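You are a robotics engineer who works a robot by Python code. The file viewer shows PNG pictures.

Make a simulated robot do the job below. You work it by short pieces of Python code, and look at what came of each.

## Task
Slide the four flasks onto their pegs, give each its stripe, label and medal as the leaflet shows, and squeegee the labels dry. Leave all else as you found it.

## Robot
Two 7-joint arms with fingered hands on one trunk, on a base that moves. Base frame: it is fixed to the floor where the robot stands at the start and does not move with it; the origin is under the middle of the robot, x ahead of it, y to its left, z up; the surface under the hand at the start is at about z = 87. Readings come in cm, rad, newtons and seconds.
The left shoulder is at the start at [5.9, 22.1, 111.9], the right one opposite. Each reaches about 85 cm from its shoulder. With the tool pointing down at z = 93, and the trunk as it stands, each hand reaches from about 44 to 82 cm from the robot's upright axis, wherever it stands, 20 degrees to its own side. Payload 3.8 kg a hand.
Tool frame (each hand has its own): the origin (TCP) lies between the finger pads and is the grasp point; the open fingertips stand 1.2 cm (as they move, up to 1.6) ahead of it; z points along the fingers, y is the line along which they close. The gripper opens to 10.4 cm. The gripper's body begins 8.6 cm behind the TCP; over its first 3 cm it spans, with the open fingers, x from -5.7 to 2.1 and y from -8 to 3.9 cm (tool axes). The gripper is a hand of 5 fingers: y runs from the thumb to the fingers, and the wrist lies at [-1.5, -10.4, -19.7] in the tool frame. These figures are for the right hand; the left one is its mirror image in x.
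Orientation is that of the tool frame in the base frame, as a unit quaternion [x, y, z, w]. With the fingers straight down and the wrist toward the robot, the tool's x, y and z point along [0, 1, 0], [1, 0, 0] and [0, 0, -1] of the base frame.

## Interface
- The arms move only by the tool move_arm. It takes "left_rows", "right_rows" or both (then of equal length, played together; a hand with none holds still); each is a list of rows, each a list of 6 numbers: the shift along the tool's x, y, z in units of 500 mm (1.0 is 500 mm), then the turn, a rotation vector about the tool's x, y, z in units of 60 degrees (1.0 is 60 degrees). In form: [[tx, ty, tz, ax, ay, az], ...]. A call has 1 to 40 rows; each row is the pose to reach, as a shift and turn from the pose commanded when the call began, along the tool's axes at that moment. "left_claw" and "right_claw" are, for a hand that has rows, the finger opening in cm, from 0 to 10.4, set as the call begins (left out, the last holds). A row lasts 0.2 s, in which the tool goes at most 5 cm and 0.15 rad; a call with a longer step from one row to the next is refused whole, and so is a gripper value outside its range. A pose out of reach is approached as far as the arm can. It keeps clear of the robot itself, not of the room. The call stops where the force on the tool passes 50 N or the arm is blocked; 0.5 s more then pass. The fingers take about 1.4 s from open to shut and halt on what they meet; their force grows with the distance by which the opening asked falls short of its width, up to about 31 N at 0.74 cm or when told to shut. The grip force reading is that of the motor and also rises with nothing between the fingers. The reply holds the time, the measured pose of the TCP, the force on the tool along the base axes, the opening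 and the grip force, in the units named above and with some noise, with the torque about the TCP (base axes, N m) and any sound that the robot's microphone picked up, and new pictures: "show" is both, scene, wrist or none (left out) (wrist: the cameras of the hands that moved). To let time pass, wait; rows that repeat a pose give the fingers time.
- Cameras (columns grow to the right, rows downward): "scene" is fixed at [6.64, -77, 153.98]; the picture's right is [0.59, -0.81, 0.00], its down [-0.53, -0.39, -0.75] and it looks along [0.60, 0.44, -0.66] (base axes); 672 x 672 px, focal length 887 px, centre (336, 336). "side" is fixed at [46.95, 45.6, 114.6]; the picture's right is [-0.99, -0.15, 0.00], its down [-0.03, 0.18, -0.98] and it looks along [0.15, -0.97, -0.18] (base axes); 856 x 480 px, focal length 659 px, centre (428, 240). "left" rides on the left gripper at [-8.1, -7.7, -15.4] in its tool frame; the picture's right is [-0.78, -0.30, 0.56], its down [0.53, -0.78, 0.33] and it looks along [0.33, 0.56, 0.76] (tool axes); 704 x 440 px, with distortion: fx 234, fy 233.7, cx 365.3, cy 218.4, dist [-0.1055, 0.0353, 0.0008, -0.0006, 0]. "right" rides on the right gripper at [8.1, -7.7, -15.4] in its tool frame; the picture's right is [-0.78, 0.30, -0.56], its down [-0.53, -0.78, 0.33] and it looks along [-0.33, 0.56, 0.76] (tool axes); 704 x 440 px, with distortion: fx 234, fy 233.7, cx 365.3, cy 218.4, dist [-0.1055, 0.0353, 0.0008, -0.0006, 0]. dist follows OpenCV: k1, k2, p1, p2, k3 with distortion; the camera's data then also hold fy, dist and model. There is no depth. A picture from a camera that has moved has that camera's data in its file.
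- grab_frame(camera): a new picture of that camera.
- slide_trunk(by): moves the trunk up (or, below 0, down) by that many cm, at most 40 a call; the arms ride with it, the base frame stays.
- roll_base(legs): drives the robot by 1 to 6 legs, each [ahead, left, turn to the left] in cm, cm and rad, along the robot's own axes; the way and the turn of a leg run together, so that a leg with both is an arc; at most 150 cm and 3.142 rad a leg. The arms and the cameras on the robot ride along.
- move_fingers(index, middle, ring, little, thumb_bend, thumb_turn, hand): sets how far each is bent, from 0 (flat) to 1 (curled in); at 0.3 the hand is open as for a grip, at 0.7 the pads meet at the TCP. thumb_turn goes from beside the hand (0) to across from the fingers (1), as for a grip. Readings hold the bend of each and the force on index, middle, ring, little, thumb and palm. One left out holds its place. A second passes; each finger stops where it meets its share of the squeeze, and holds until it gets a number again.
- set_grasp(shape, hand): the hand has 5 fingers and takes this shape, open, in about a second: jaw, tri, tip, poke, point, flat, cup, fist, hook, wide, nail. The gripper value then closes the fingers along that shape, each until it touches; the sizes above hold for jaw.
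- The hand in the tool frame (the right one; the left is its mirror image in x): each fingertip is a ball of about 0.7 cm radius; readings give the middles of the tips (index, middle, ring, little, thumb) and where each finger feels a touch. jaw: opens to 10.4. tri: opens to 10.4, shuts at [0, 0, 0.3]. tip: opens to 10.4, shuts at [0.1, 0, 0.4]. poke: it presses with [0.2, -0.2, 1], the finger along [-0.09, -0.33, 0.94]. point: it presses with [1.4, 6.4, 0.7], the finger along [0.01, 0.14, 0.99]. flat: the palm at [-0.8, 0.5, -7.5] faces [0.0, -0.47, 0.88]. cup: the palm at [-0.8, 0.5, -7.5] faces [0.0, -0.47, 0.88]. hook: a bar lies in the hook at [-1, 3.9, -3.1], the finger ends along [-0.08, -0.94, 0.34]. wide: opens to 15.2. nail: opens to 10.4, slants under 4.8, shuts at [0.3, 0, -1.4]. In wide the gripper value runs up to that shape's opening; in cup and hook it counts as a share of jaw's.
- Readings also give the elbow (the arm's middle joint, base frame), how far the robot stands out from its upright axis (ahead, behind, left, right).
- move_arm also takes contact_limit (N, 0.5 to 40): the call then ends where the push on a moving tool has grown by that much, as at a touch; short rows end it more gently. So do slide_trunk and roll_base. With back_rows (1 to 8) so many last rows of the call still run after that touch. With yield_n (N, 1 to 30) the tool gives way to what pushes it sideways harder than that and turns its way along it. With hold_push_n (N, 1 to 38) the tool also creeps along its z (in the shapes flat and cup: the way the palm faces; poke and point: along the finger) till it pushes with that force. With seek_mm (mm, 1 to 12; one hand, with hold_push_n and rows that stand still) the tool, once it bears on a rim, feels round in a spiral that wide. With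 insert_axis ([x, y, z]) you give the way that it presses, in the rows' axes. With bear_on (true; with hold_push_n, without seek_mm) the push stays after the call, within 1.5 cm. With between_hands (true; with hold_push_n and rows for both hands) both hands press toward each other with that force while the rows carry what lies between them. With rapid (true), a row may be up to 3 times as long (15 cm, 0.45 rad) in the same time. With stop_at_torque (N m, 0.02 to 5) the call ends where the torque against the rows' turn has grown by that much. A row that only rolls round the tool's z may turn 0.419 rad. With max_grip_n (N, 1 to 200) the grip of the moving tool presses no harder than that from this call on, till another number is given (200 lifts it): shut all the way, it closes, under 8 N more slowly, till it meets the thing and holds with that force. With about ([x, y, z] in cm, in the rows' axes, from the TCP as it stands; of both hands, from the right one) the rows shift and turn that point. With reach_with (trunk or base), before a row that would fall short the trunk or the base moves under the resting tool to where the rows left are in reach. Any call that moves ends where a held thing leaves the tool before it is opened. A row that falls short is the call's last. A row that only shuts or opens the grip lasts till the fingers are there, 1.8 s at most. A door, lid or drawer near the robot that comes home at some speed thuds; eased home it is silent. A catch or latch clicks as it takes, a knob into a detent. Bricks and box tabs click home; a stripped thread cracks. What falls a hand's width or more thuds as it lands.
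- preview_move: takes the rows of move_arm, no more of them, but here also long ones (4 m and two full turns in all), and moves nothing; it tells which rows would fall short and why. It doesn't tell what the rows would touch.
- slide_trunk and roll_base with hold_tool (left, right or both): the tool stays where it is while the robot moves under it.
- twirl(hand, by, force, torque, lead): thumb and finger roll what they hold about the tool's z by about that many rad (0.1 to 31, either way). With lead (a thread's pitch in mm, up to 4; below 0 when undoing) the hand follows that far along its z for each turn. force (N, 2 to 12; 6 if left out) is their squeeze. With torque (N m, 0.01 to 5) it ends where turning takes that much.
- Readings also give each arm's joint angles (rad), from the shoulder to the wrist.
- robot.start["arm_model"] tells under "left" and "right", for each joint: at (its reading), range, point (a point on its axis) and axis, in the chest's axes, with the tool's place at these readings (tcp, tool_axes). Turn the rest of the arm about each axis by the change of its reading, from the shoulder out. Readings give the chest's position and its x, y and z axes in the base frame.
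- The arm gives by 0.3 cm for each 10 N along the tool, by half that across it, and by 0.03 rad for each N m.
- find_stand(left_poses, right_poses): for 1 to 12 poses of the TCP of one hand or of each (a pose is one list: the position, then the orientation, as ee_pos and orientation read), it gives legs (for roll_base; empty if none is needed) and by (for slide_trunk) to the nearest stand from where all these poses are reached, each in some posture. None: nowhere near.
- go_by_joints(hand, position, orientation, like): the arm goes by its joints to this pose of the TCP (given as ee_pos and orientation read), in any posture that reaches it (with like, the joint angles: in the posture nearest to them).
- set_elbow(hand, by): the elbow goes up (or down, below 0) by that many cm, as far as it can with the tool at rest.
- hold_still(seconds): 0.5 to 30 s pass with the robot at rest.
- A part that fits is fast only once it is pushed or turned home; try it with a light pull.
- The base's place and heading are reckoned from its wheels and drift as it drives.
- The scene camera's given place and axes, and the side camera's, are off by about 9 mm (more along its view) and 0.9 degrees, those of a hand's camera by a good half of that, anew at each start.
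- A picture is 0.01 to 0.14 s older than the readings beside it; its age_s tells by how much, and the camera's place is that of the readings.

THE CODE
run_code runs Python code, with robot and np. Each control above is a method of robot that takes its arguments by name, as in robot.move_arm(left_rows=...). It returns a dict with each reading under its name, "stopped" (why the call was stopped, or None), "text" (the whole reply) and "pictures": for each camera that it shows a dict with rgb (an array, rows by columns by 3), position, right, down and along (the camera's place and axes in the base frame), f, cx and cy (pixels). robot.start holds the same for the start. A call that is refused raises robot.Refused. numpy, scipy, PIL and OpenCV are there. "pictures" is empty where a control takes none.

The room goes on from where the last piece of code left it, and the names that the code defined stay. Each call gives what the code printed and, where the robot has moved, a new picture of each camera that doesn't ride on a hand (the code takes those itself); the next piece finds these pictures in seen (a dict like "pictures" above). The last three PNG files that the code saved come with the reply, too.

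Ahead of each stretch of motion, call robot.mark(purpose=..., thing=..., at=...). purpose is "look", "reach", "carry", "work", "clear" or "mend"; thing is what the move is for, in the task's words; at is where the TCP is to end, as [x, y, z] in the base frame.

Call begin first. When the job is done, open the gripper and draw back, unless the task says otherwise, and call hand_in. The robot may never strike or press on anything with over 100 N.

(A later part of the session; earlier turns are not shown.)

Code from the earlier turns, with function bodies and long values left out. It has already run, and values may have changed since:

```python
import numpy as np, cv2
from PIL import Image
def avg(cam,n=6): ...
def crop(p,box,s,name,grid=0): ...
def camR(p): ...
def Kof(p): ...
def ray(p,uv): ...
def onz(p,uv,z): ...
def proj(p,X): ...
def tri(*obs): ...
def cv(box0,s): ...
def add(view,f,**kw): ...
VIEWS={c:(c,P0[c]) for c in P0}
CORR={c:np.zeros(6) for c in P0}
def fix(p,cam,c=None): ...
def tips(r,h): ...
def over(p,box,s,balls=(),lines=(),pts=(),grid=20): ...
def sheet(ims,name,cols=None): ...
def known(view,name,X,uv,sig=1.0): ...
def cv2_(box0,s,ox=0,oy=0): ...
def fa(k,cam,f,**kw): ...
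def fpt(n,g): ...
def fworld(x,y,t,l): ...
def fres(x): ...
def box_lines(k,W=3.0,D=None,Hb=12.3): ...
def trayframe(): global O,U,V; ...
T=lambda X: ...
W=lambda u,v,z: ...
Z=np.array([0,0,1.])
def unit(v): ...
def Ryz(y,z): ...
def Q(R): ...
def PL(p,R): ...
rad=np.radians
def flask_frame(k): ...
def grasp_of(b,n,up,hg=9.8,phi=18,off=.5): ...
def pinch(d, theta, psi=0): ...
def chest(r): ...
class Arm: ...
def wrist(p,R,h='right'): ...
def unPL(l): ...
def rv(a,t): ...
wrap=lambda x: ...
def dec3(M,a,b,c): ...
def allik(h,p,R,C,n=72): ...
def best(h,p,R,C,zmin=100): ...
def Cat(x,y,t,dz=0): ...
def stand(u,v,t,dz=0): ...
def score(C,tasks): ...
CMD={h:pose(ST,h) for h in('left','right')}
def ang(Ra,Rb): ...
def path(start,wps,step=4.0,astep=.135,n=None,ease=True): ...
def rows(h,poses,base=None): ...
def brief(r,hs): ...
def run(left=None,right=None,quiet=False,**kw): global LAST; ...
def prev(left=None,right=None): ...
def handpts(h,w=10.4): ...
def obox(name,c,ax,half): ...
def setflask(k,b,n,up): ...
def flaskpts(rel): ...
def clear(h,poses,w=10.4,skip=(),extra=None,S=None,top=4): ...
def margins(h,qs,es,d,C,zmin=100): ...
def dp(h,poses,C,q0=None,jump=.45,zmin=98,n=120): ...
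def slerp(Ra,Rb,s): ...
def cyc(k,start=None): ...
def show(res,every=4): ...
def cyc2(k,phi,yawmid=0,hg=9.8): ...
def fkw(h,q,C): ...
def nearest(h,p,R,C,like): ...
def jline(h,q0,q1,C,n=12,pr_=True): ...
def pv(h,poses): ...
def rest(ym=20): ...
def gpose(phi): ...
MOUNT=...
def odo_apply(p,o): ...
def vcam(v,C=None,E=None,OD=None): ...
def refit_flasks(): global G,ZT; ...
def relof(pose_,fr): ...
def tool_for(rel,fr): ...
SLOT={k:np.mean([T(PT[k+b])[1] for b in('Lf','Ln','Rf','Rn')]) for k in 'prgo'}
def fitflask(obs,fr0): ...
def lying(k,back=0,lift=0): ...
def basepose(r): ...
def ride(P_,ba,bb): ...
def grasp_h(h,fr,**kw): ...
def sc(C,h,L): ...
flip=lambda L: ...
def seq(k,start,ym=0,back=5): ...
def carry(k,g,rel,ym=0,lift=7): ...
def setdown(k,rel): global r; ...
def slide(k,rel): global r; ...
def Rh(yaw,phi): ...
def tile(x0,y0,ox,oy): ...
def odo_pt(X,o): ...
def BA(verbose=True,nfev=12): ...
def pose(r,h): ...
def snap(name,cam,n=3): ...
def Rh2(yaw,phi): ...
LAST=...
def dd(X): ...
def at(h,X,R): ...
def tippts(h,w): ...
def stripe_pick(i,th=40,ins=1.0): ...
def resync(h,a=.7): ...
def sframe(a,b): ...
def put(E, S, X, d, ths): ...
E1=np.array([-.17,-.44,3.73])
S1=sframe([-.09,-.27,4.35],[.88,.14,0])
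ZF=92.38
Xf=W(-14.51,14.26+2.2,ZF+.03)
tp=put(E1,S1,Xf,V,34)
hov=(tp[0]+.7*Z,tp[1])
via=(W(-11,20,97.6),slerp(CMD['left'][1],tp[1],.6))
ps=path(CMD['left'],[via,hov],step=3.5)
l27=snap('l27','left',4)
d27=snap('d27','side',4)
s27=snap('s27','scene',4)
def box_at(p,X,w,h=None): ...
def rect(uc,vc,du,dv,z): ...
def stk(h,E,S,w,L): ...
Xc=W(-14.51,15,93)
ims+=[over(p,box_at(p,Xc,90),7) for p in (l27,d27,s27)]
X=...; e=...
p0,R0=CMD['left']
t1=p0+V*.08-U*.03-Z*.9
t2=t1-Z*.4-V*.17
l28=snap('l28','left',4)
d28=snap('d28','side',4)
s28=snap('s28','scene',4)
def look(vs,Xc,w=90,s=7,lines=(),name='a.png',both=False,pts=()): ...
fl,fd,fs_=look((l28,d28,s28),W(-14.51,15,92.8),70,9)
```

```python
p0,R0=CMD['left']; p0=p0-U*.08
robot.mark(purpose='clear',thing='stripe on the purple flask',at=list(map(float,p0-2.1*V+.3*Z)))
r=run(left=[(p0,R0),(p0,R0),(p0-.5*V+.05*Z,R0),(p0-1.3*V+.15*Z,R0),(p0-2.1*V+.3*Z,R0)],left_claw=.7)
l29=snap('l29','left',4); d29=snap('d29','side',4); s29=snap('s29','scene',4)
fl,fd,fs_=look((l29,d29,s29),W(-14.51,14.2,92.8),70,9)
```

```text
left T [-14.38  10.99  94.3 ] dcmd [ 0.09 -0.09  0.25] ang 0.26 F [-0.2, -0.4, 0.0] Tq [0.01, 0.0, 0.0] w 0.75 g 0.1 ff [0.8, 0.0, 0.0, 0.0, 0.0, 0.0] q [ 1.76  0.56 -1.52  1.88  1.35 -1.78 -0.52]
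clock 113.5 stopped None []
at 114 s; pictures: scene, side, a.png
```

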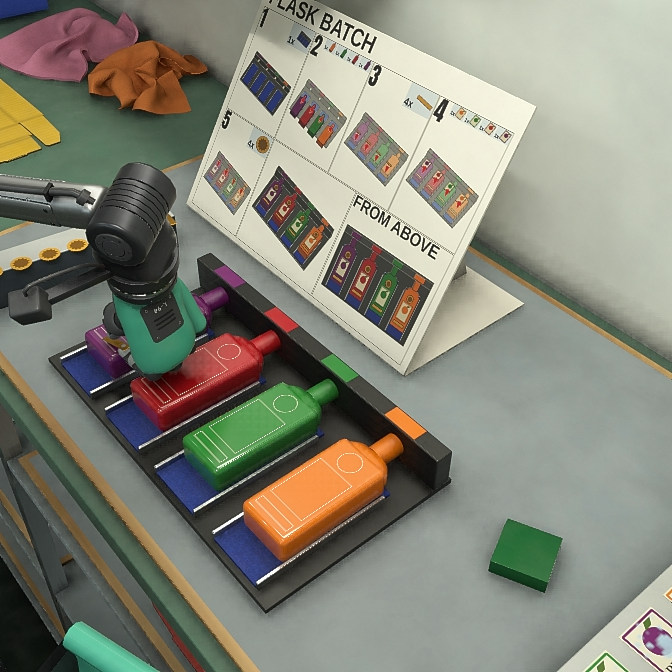

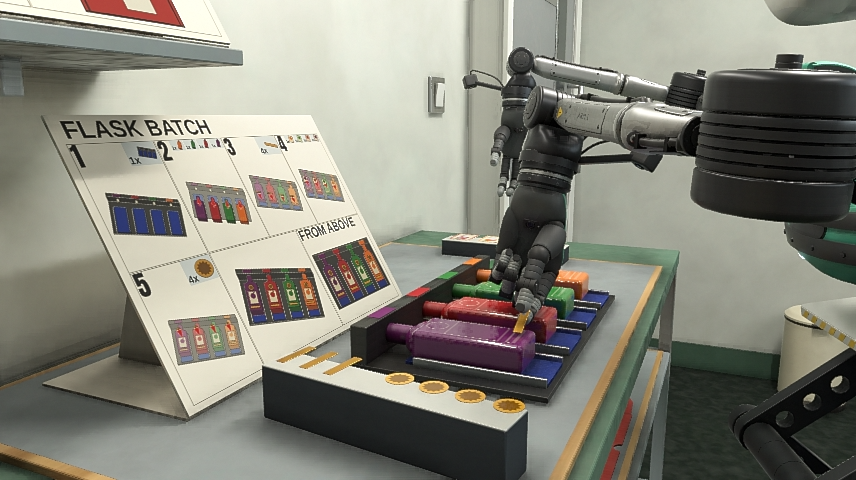

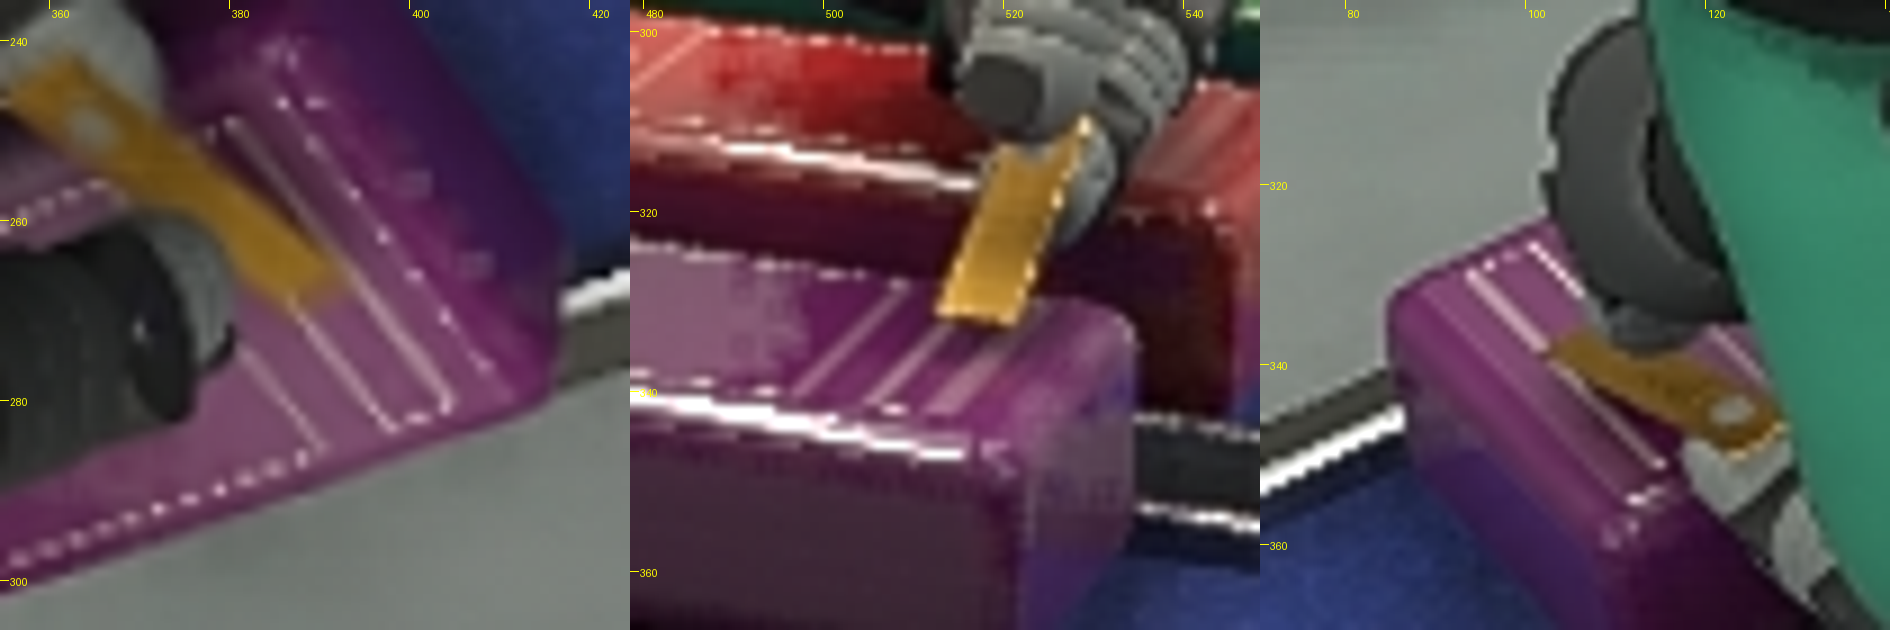

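```python
print([l for l in LAST['text'].split('\n') if l.startswith('left')])
pL,RL=pose(LAST,'left')
def trs(nm,*o):
    X,e=tri(*o); print(nm,T(X).round(2),(RL.T@(X-pL)).round(2),[x.tolist() for x in e]); return X
trs('far-u',(l29,fl(347,283)),(d29,fd(1015,323)),(s29,fs_(1543,352)))
trs('far+u',(l29,fl(297,313)),(d29,fd(937,315)))
trs('near-u',(l29,fl(70,53)),(d29,fd(1087,118)),(s29,fs_(1740,452)))
trs('spot',(l29,fl(93,125)),(s29,fs_(1732,410)))
print(T(tips(LAST,'left')[0]),T(tips(LAST,'left')[4]))
l29b=snap('l29b','left',10); d29b=snap('d29b','side',10); s29b=snap('s29b','scene',10)
fl,fd,fs_=look((l29b,d29b,s29b),W(-14.51,12.4,93.2),52,12)
```

```text
['left_ee_pos: [48.31, -22.48, 94.3]', 'left_orientation: [0.894, -0.055, 0.108, -0.43]', 'left_wrist_force: [-0.2, -0.4, 0.0]', 'left_wrist_torque: [0.01, 0.0, 0.0]', 'left_grip_width: 0.75', 'left_gripper_force: 0.1', 'left_shape: tip', 'left_bend: [0.6, 0.93, 0.95, 0.96, 0.66, 1.0]', 'left_finger forces: [0.8, 0.0, 0.0, 0.0, 0.0, 0.0]', 'left_fingertips: [[-0.01, 1.58, 0.62], [0.78, -0.37, -4.74], [2.52, -0.71, -5.58], [3.77, -0.8, -6.18], [0.0, -1.2, 0.22]]', 'left_touch: [[0.1, 1.09, 0.44], -, -, -, -]', 'left_joint angles: [1.761, 0.564, -1.517, 1.883, 1.346, -1.785, -0.522]', 'left_elbow: [32.28, -0.9, 112.46]', "left joints allow a turn about the tool's z of: [1.92, -3.142]"]
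far-u [-15.08  13.91  92.79] [-0.7  -0.69  3.21] [[1.0, 0.4], [-0.1, -0.4], [0.8, 0.5]]
far+u [-14.25  14.01  92.73] [ 0.11 -0.57  3.35] [[-0.4, 0.3], [0.4, 0.3]]
near-u [-14.78   9.78  93.97] [-0.52  0.92 -0.77] [[-0.3, 1.2], [0.4, 0.1], [0.2, 0.7]]
spot [-14.53  10.47  93.99] [-0.23  0.53 -0.23] [[-0.4, 0.6], [-0.3, 0.6]]
[-14.12  10.53  92.69] [-14.57  11.89  95.1 ]
at 114 s; pictures: a.png
```

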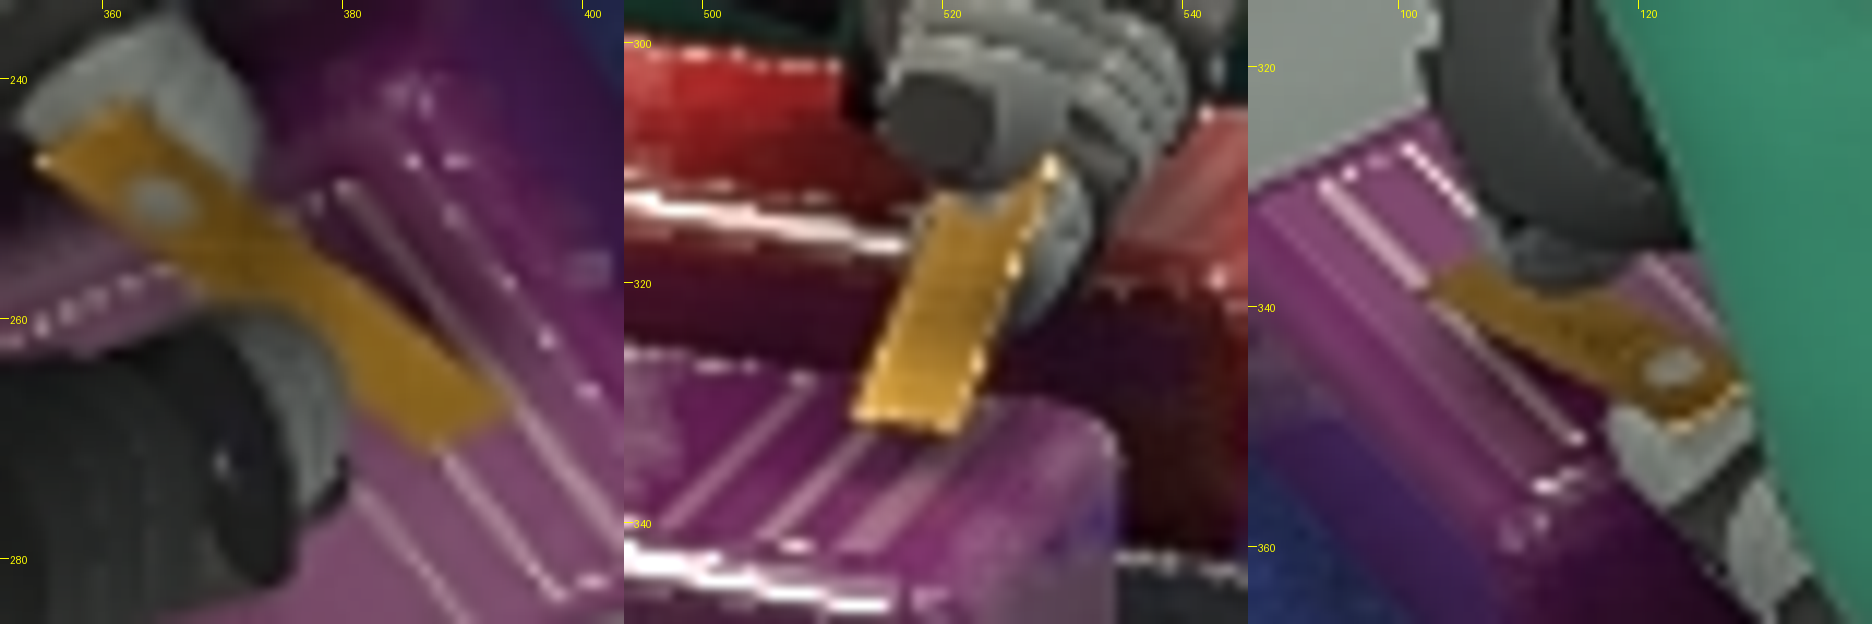

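```python
g_=robot.grab_frame('left'); print(g_.keys()); print(g_.get('text'))
```

```text
Traceback (most recent call last):
  File "code84", line 2, in <module>
    g_=robot.grab_frame('left'); print(g_.keys()); print(g_.get('text'))
TypeError: Robot.__getattr__.<locals>.call() takes 0 positional arguments but 1 was given
at 114 s; pictures: none, as the robot has not moved
```

```python
g_=robot.grab_frame(camera='left'); print(g_.keys()); print(g_.get('text'))
```

```text
dict_keys(['stopped', 'text', 'taken', 'pictures'])
taken
at 114 s; pictures: none, as the robot has not moved
```

```python
r=robot.hold_still(seconds=.5); LAST=r
print([l for l in LAST['text'].split('\n') if l.startswith('left')])
tp_=tips(LAST,'left'); print(T(tp_[0]),T(tp_[4]))
Xc=W(-14.51,11.4,93.6)
sheet([over(p,box_at(p,Xc,70),9,balls=[(tp_[0],.6),(tp_[4],.6)]) for p in (l29b,d29b,s29b)],'a.png')
```

```text
['left_ee_pos: [48.3, -22.47, 94.3]', 'left_orientation: [0.894, -0.055, 0.108, -0.43]', 'left_wrist_force: [-0.3, -0.8, 0.2]', 'left_mean force: [-0.07, 0.17, -0.07]', 'left_wrist_torque: [-0.02, 0.01, 0.0]', 'left_grip_width: 0.87', 'left_gripper_force: 0.1', 'left_shape: tip', 'left_bend: [0.67, 0.93, 0.95, 0.96, 0.66, 1.0]', 'left_finger forces: [0.9, 0.0, 0.0, 0.1, 0.0, 0.1]', 'left_fingertips: [[-0.13, 0.96, 0.48], [0.81, -0.42, -4.81], [2.52, -0.71, -5.58], [3.77, -0.8, -6.18], [0.0, -1.2, 0.22]]', 'left_touch: [[0.0, 0.35, 0.11], -, -, -, -]', 'left_joint angles: [1.759, 0.564, -1.517, 1.881, 1.346, -1.785, -0.522]', 'left_elbow: [32.28, -0.9, 112.46]']
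[-14.36  10.79  93.24] [-14.58  11.9   95.1 ]
at 115 s; pictures: scene, side, a.png
```

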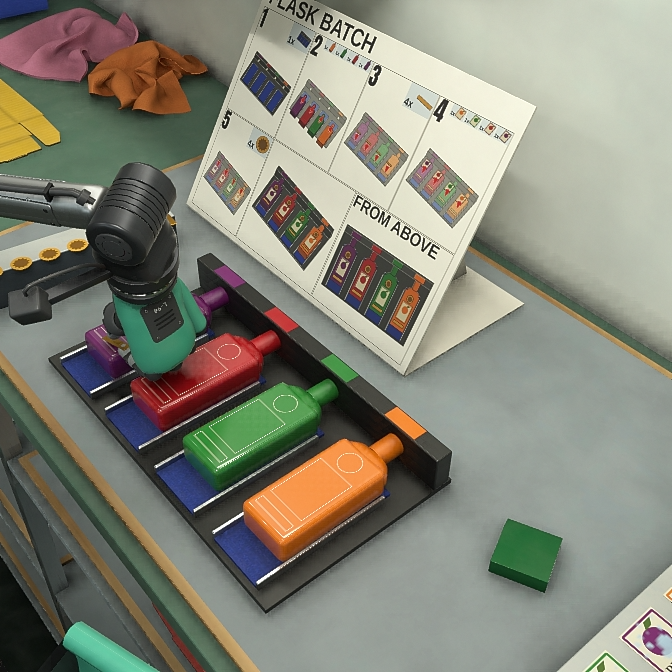

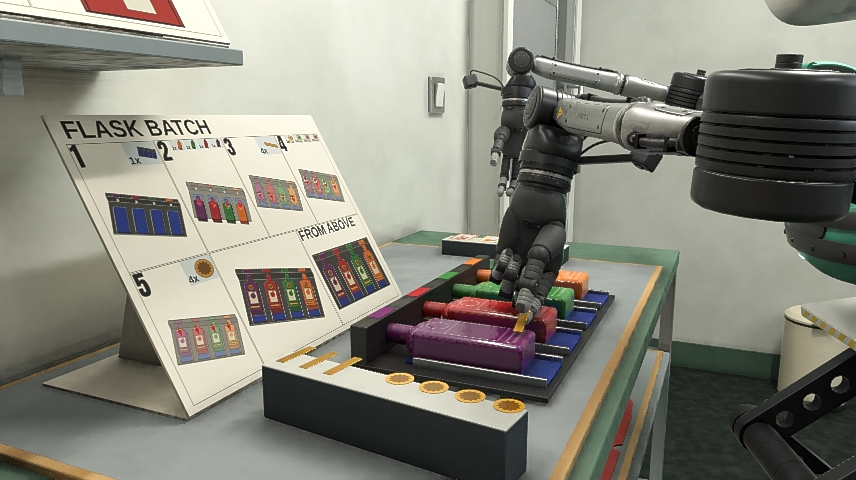

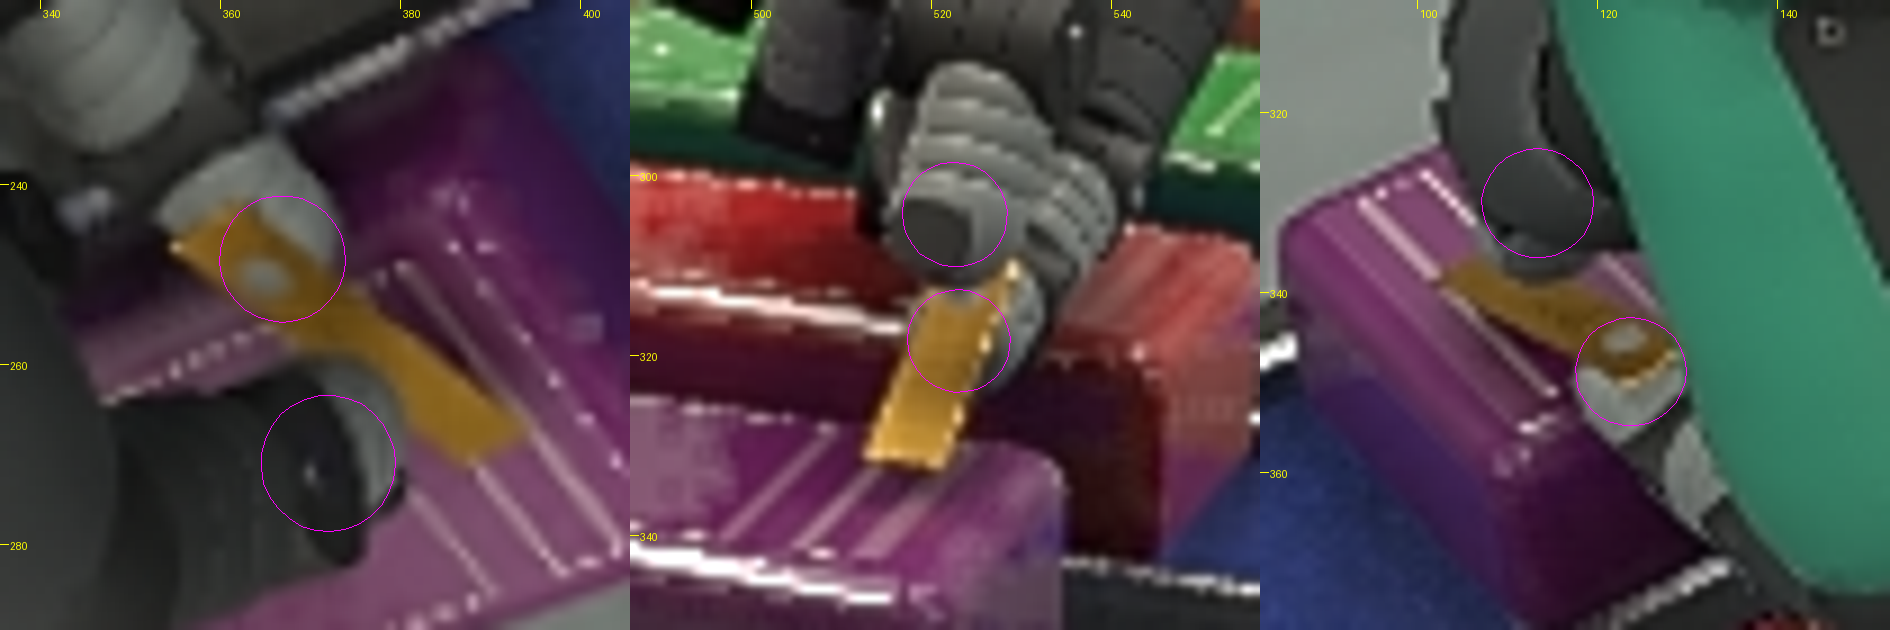

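```python
Xf=W(-14.56,14.26+2.2,ZF+.03)
tp=put(E1,S1,Xf,V,48); hov=(tp[0]+.5*Z,tp[1])
p0,R0=CMD['left']
ps=path(CMD['left'],[(p0+1.1*Z+.5*V,R0),hov],step=1.5,astep=.09)
clear('left',ps,S=np.vstack([tippts('left',0),[*E1,.05]]))
for th in (75,100):
    for k in 'po': print(th,k,pv('left',path(CMD['left'],[at('left',W(-14.5,SLOT[k]-.5,93.1),pinch(V,th))])))
robot.mark(purpose='mend',thing='stripe for the purple flask',at=list(map(float,tp[0])))
r=run(left=ps,left_claw=0,max_grip_n=6)
print(r['left_fingertips'],r['left_touch'])
l30=snap('l30','left',6); d30=snap('d30','side',6); s30=snap('s30','scene',6)
fl,fd,fs_=look((l30,d30,s30),W(-14.51,15,93.6),70,9,lines=[rect(-14.51,14.26,.82,4.25,ZF),stk('left',E1,S1,.9,4.4)],both=True)
```

```text
clear left 6 rows [(0.33, 'fp', 0, (-0.2, -0.4, 3.7)), (1.24, 'fr', 0, (-0.2, 2.0, -1.6)), (3.01, 'tray', 0, (-0.2, -0.4, 3.7)), (4.68, 'table', 0, (-0.2, -0.4, 3.7))]
75 p every row is in reach
75 o every row is in reach
100 p every row is in reach
100 o every row is in reach
left T [-14.47  13.78  95.75] dcmd [-0.04 -0.02  0.18] ang 0.25 F [-0.4, -0.5, -0.4] Tq [0.01, -0.06, -0.02] w 0.31 g 6.3 ff [2.6, 0.0, 0.0, 0.1, 3.5, 0.1] q [ 1.72  0.74 -1.38  1.87  1.5  -1.68 -0.68]
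clock 116.5 stopped None []
[[-0.1, 0.68, 0.27], [0.78, -0.4, -5.55], [2.51, -0.58, -6.33], [3.62, -0.76, -6.8], [0.02, -0.38, 0.19]] [[-0.09, 0.2, 0.33], None, None, None, [-0.09, 0.24, 0.29]]
at 117 s; pictures: scene, side, a.png
```

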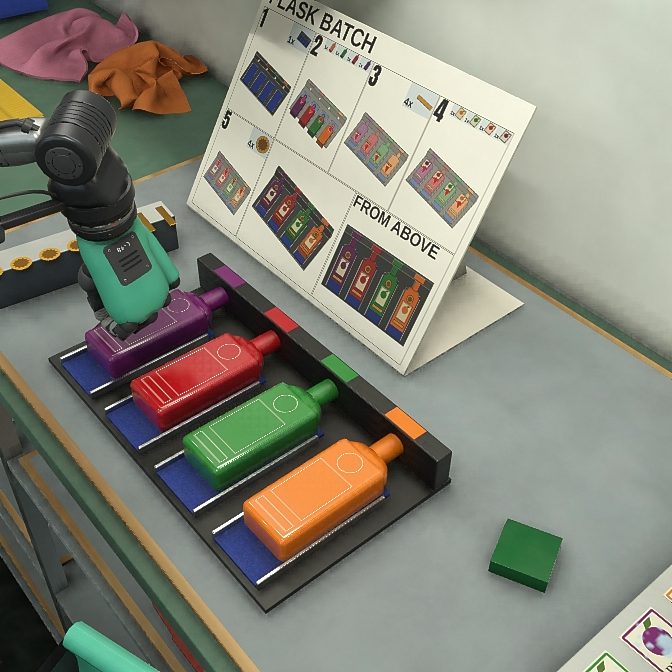

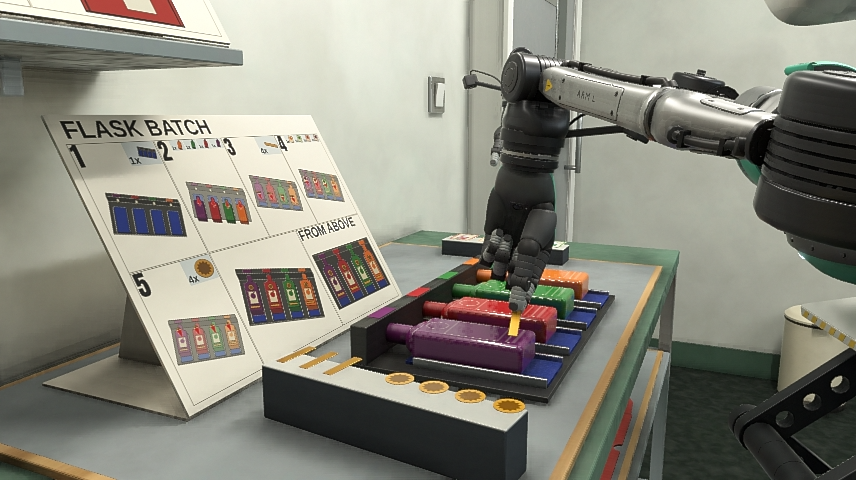

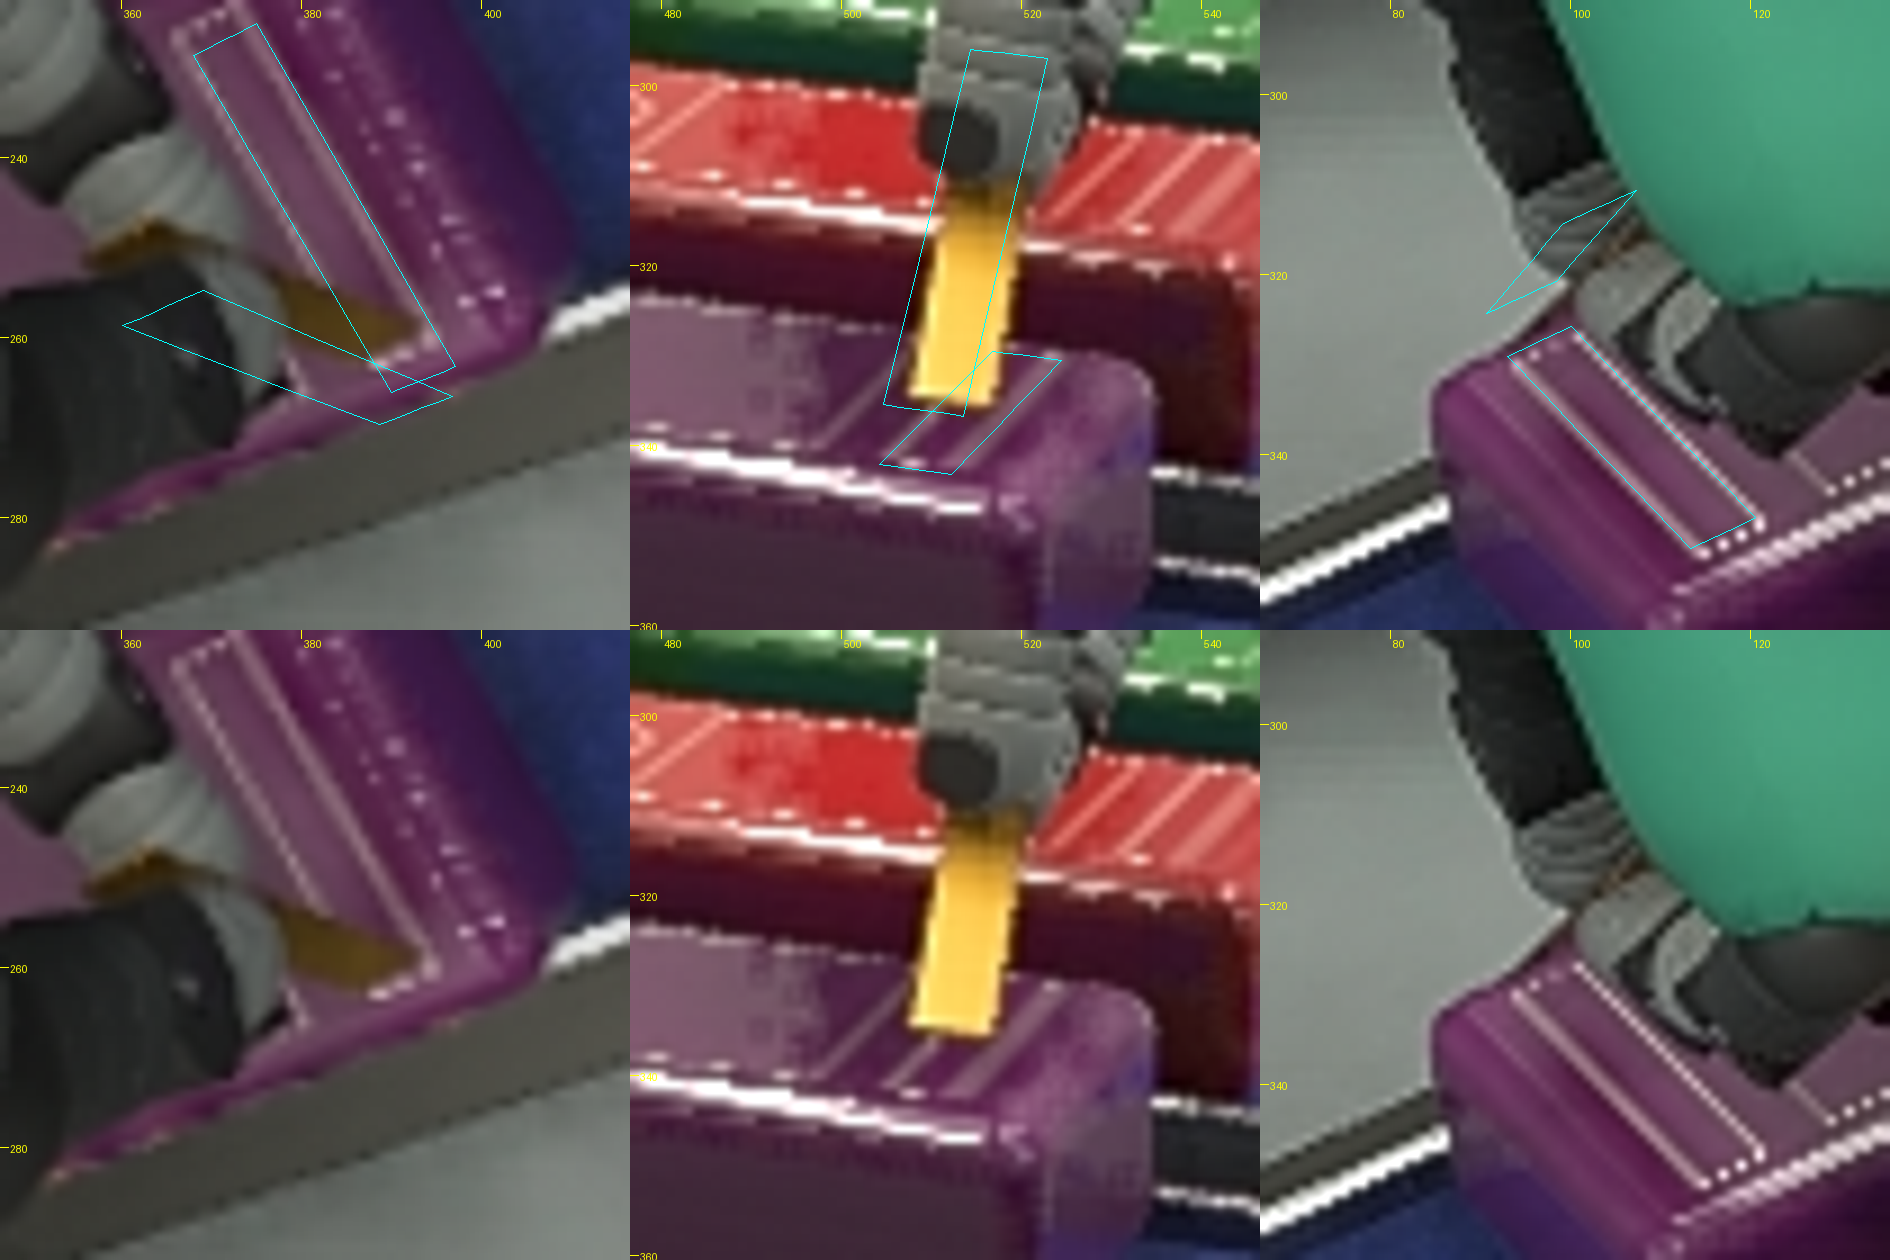

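```python
pL,RL=pose(LAST,'left')
A_=trs('far-u',(l30,fl(445,982)),(d30,fd(992,1037)))
B_=trs('far+u',(l30,fl(388,1017)),(d30,fd(908,1026)))
trs('far-u raw',(l30,fl(425,955)),(d30,fd(992,1037)))
trs('far+u raw',(l30,fl(368,990)),(d30,fd(908,1026)))
# camera pose implied tool pose
def toolfromcam(v):
    cam,p=VIEWS[v]; m=MOUNT[cam] if cam in MOUNT else None; return p['position'],m
print(toolfromcam('l30'))
print(T(l30['position']),T(pL+RL@np.array([-8.1,-7.7,-15.4])),CORR['left'])
```

```text
far-u [-15.22  15.95  93.06] [-0.84 -0.17  3.43] [[0.0, -0.0], [-0.0, -0.0]]
far+u [-14.38  16.09  93.07] [ 0.01 -0.15  3.54] [[-0.6, 0.4], [0.6, 0.4]]
far-u raw [-15.13  15.64  92.95] [-0.8   0.16  3.33] [[0.0, -0.0], [-0.1, -0.0]]
far+u raw [-14.28  15.78  92.96] [0.06 0.18 3.43] [[-0.6, 0.4], [0.6, 0.4]]
(array([ 38.53, -21.67, 111.46]), {'position': array([ -8.1,  -7.7, -15.4]), 'right': array([-0.78, -0.3 ,  0.56]), 'down': array([ 0.53, -0.78,  0.33]), 'along': array([0.33, 0.56, 0.76]), 'f': 234.0, 'fy': 233.7, 'cx': 365.3, 'cy': 218.4, 'dist': array([-0.11,  0.04,  0.  , -0.  ,  0.  ])})
[-24.16   9.46 112.09] [-24.13   9.34 111.53] [ 0.01  0.34 -0.6  -0.   -0.    0.01]
at 117 s; pictures: none, as the robot has not moved
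```

```python
from scipy.optimize import brentq
def elast(th,h,L):
    # horizontal distance pinch->far end for a strip clamped at tilt th (deg), height h, end resting on the face
    th=rad(th)
    if h>=L*np.sin(min(th,np.pi/2)): return L*np.cos(th)
    def I(p0):
        t=(np.arange(400)+.5)/400; ph=p0+(th-p0)*t*t; w=2*(th-p0)*t/400/np.sqrt(np.maximum(np.sin(ph)-np.sin(p0),1e-9))
        return w.sum(),(w*np.cos(ph)).sum(),(w*np.sin(ph)).sum()
    s,x,y=I(0)
    if h<=L*y/s: c=h/y; return L-c*s+c*x
    p0=brentq(lambda p:(lambda s,x,y:L*y/s-h)(*I(p)),0,min(th,np.pi-th)-1e-3); s,x,y=I(p0); return L*x/s
def rollpose(Pn,S,Xf,d,th,h,L,x=None):
    R=pinch(d,th)@S.T; x=elast(th,h,L) if x is None else x
    return Xf-d*x+Z*h-R@Pn,R
P2=np.array([-.09,.22,.31]); E2=np.array([-.36,.17,3.42]); S2=sframe(E2-P2,[1,.02,.1]); L2=np.linalg.norm(E2-P2)
pc,Rc=CMD['left']; off=W(-14.78,16.0,93.02)-(pc+Rc@E2); print('off',T(pc+Rc@E2),off@U,off@V,off[2],'tilt',np.degrees(np.arcsin(-(Rc@S2[:,2])[2])))
Xf=W(-14.51,16.44,ZF)-off
seq_=[(50,L2*np.sin(rad(50))+.15),(50,2.1),(53,1.7),(58,1.35),(64,1.1),(70,.97)]
ps=[rollpose(P2,S2,Xf,V,th,h,L2) for th,h in seq_]
print([round(elast(th,h,L2),2) for th,h in seq_]); print([T(p).round(2).tolist() for p,R in [CMD['left']]+ps],[round(ang(a[1],b[1]),3) for a,b in zip([CMD['left']]+ps,ps)])
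robot.mark(purpose='carry',thing='stripe for the purple flask',at=list(map(float,ps[-1][0])))
r=run(left=ps)
print(r['left_fingertips'],r['left_touch'])
l31=snap('l31','left',6); d31=snap('d31','side',6); s31=snap('s31','scene',6)
fl,fd,fs_=look((l31,d31,s31),W(-14.51,14.6,92.8),70,9)
```

```text
off [-14.66  15.77  92.75] -0.1178163656337499 0.2253764990864118 0.2652982915802937 tilt 51.06748876731921
[2.01, 2.3, 2.57, 2.71, 2.74, 2.75]
[[-14.44, 13.81, 95.57], [-14.33, 14.18, 95.04], [-14.33, 13.88, 94.6], [-14.33, 13.63, 94.2], [-14.33, 13.53, 93.85], [-14.33, 13.54, 93.6], [-14.33, 13.57, 93.46]] [0.148, 0.0, 0.052, 0.087, 0.105, 0.105]
left T [-14.37  13.45  93.63] dcmd [-0.07 -0.11  0.17] ang 0.24 F [1.5, -0.7, 1.0] Tq [0.0, -0.05, 0.01] w 0.27 g 5.8 ff [5.4, 0.0, 0.0, 0.0, 4.5, 0.1] q [ 1.6   0.86 -1.29  1.81  1.72 -1.51 -0.97]
clock 118.1 stopped None []
[[-0.1, 0.68, 0.27], [0.78, -0.24, -5.76], [2.54, -0.44, -6.62], [3.61, -0.66, -7.1], [0.02, -0.38, 0.19]] [[-0.21, 0.41, 0.47], None, None, None, [-0.1, 0.13, 0.22]]
at 118 s; pictures: scene, side, a.png
```

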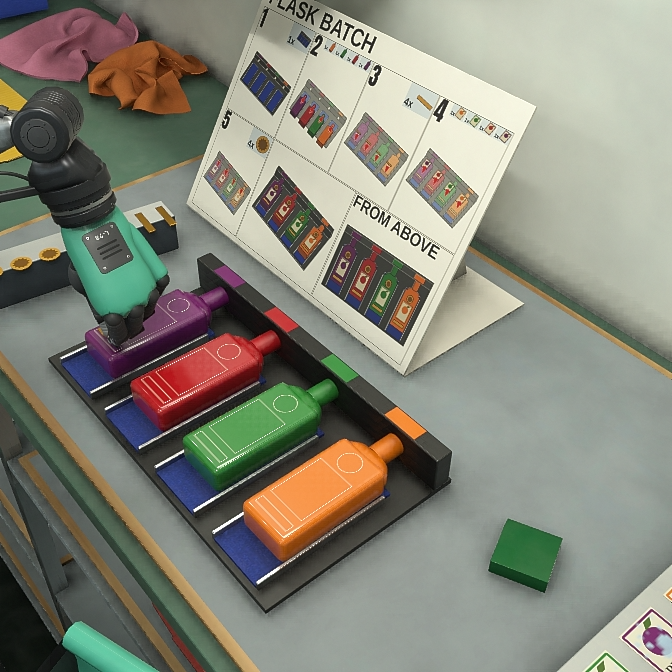

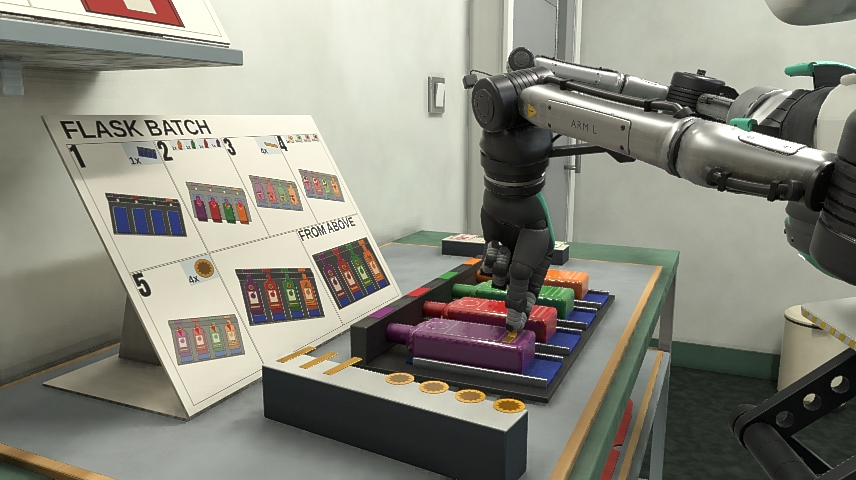

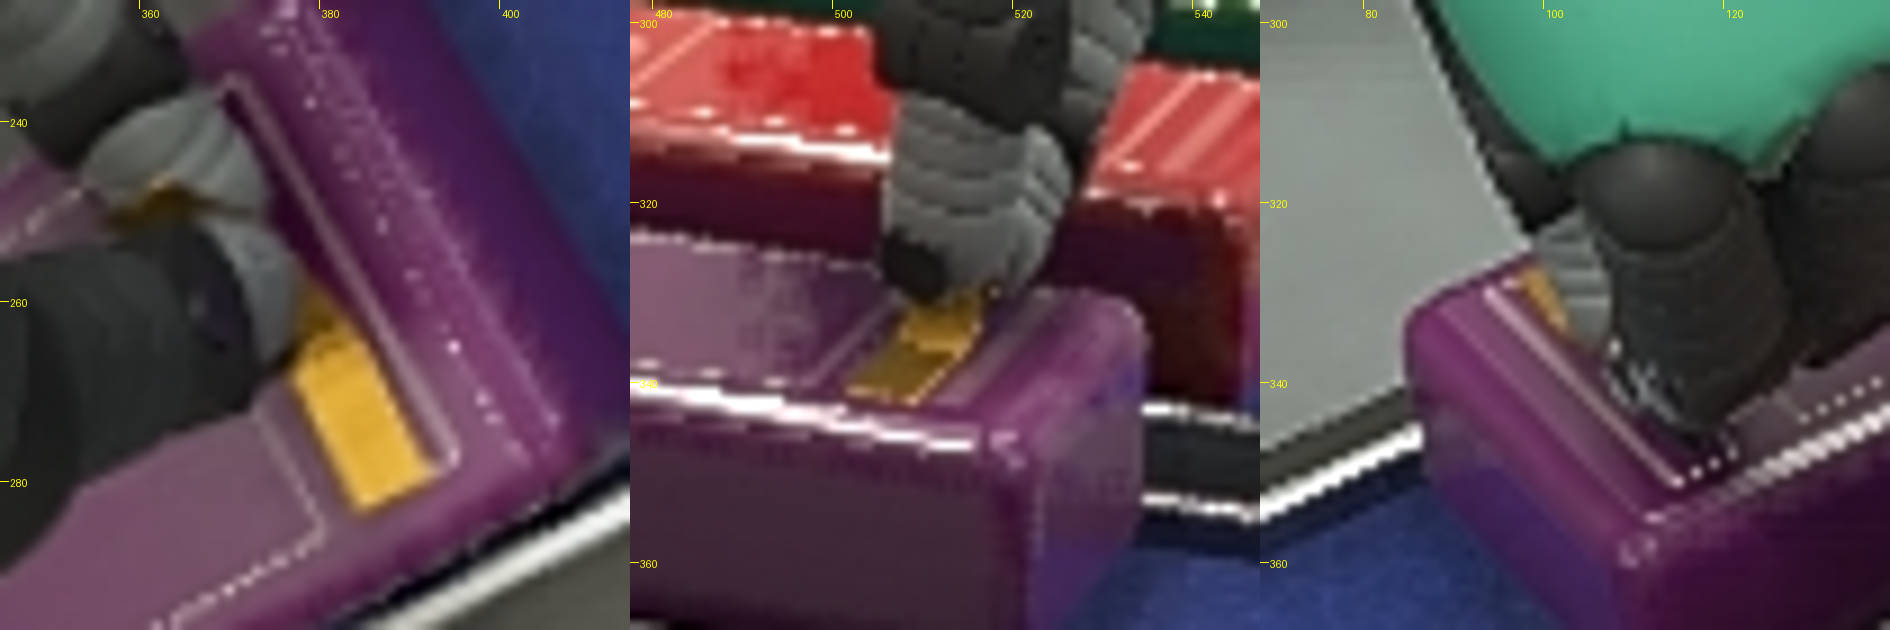

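```python
p0,R0=CMD['left']
r=run(left=[(p0-.32*U,R0)])
print(r['left_fingertips'],r['left_touch'])
l32=snap('l32','left',6); d32=snap('d32','side',6); s32=snap('s32','scene',6)
fl,fd,fs_=look((l32,d32,s32),W(-14.51,14.6,92.8),70,9)
```

```text
left T [-14.75  13.45  93.68] dcmd [-0.13 -0.09  0.22] ang 0.49 F [0.1, -0.5, 2.9] Tq [0.01, -0.02, 0.01] w 0.27 g 5.9 ff [7.3, 0.0, 0.0, 0.1, 4.8, 0.0] q [ 1.59  0.88 -1.28  1.83  1.73 -1.51 -0.97]
clock 118.7 stopped None []
[[-0.1, 0.68, 0.27], [0.78, -0.24, -5.76], [2.54, -0.44, -6.62], [3.61, -0.66, -7.1], [0.02, -0.38, 0.19]] [[-0.21, 0.46, 0.72], None, None, None, [-0.11, 0.09, 0.32]]
at 119 s; pictures: scene, side, a.png
```

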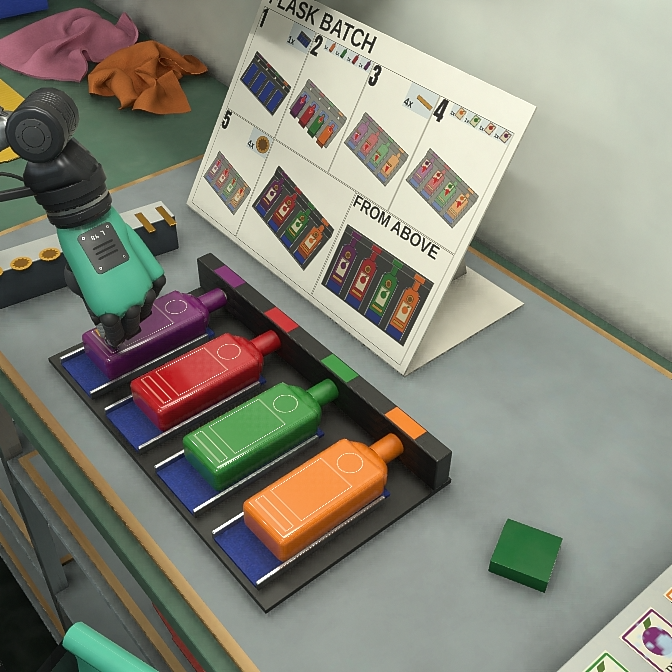

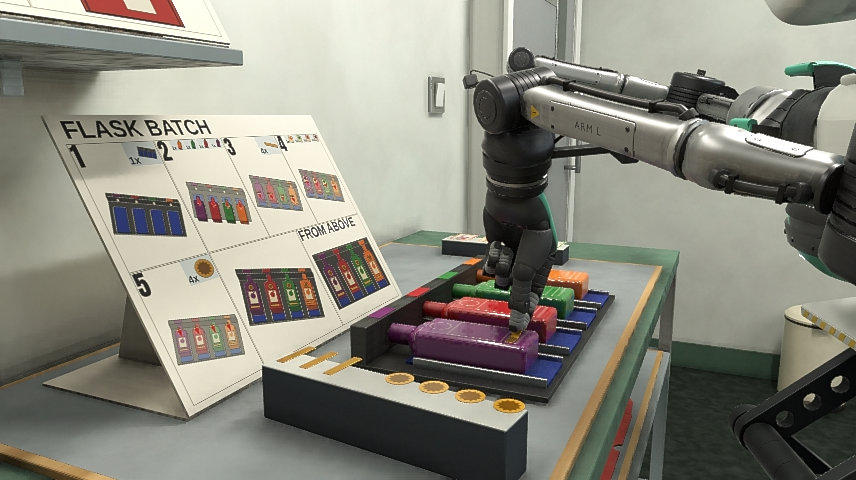

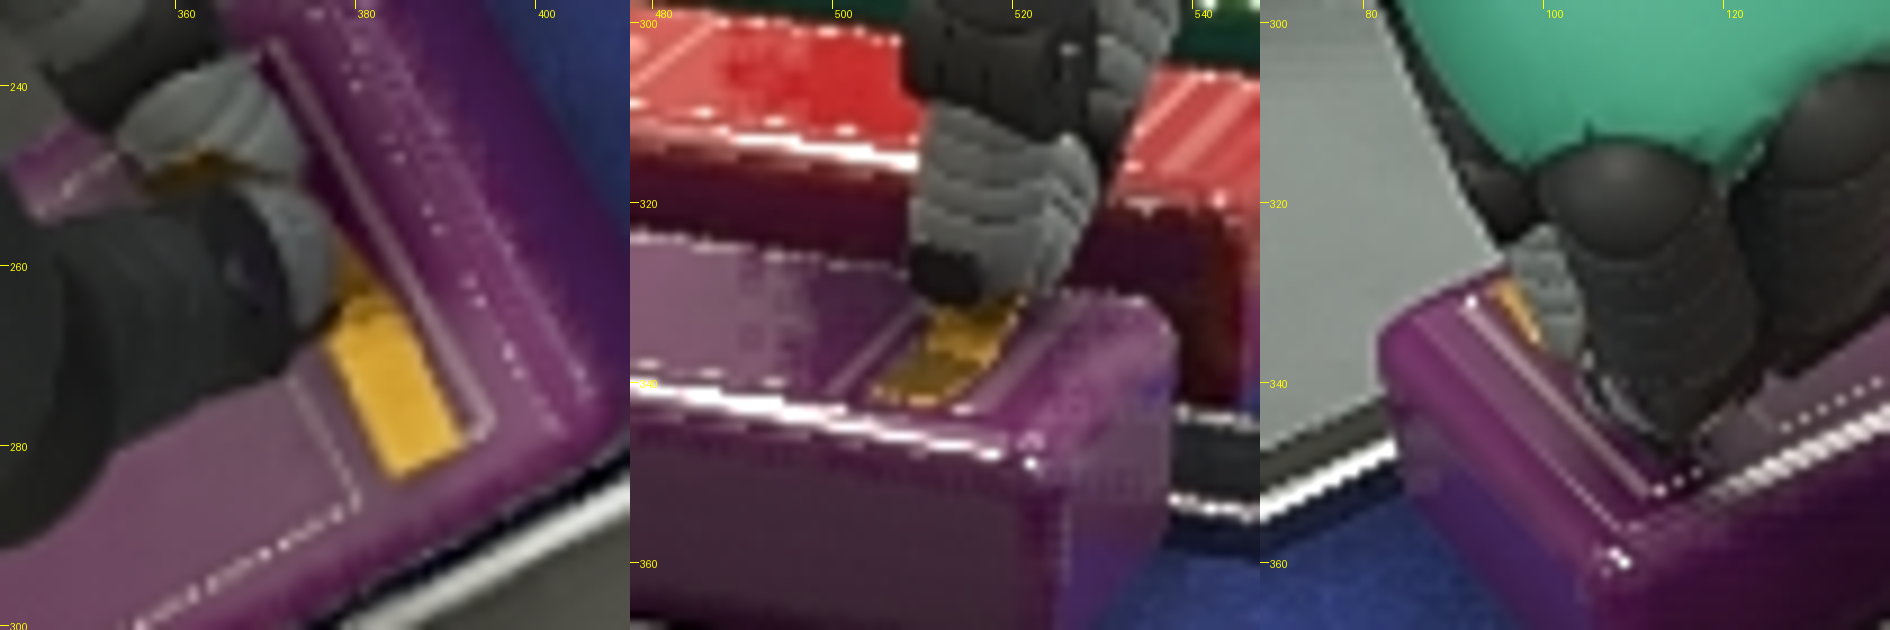

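```python
p0,R0=CMD['left']
robot.mark(purpose='mend',thing='stripe for the purple flask',at=list(map(float,p0+.3*U+.6*Z)))
ps=[(p0+.38*U,R0),(p0+.38*U,R0)]
for th,h in [(66,1.25),(62,1.55)]:
    a_,b_=rollpose(P2,S2,Xf,V,th,h,L2); ps.append((a_+.03*U+.08*V,b_))
r=run(left=ps)
print(r['left_fingertips'],r['left_touch'])
l33=snap('l33','left',6); d33=snap('d33','side',6); s33=snap('s33','scene',6)
fl,fd,fs_=look((l33,d33,s33),W(-14.51,14.6,92.8),70,9,lines=[rect(-14.51,14.26,.82,4.25,ZF)],both=True)
```

```text
left T [-14.43  13.67  94.28] dcmd [-0.14 -0.04  0.23] ang 0.19 F [-0.8, 0.2, -0.2] Tq [0.01, -0.01, -0.02] w 0.28 g 6.1 ff [3.9, 0.1, 0.1, 0.1, 3.8, 0.0] q [ 1.64  0.81 -1.32  1.84  1.63 -1.58 -0.9 ]
clock 120.0 stopped None []
[[-0.1, 0.68, 0.27], [0.78, -0.24, -5.76], [2.54, -0.44, -6.62], [3.61, -0.66, -7.1], [0.02, -0.38, 0.19]] [[-0.1, 0.23, 0.38], None, None, None, [-0.08, 0.23, 0.27]]
at 120 s; pictures: scene, side, a.png
```

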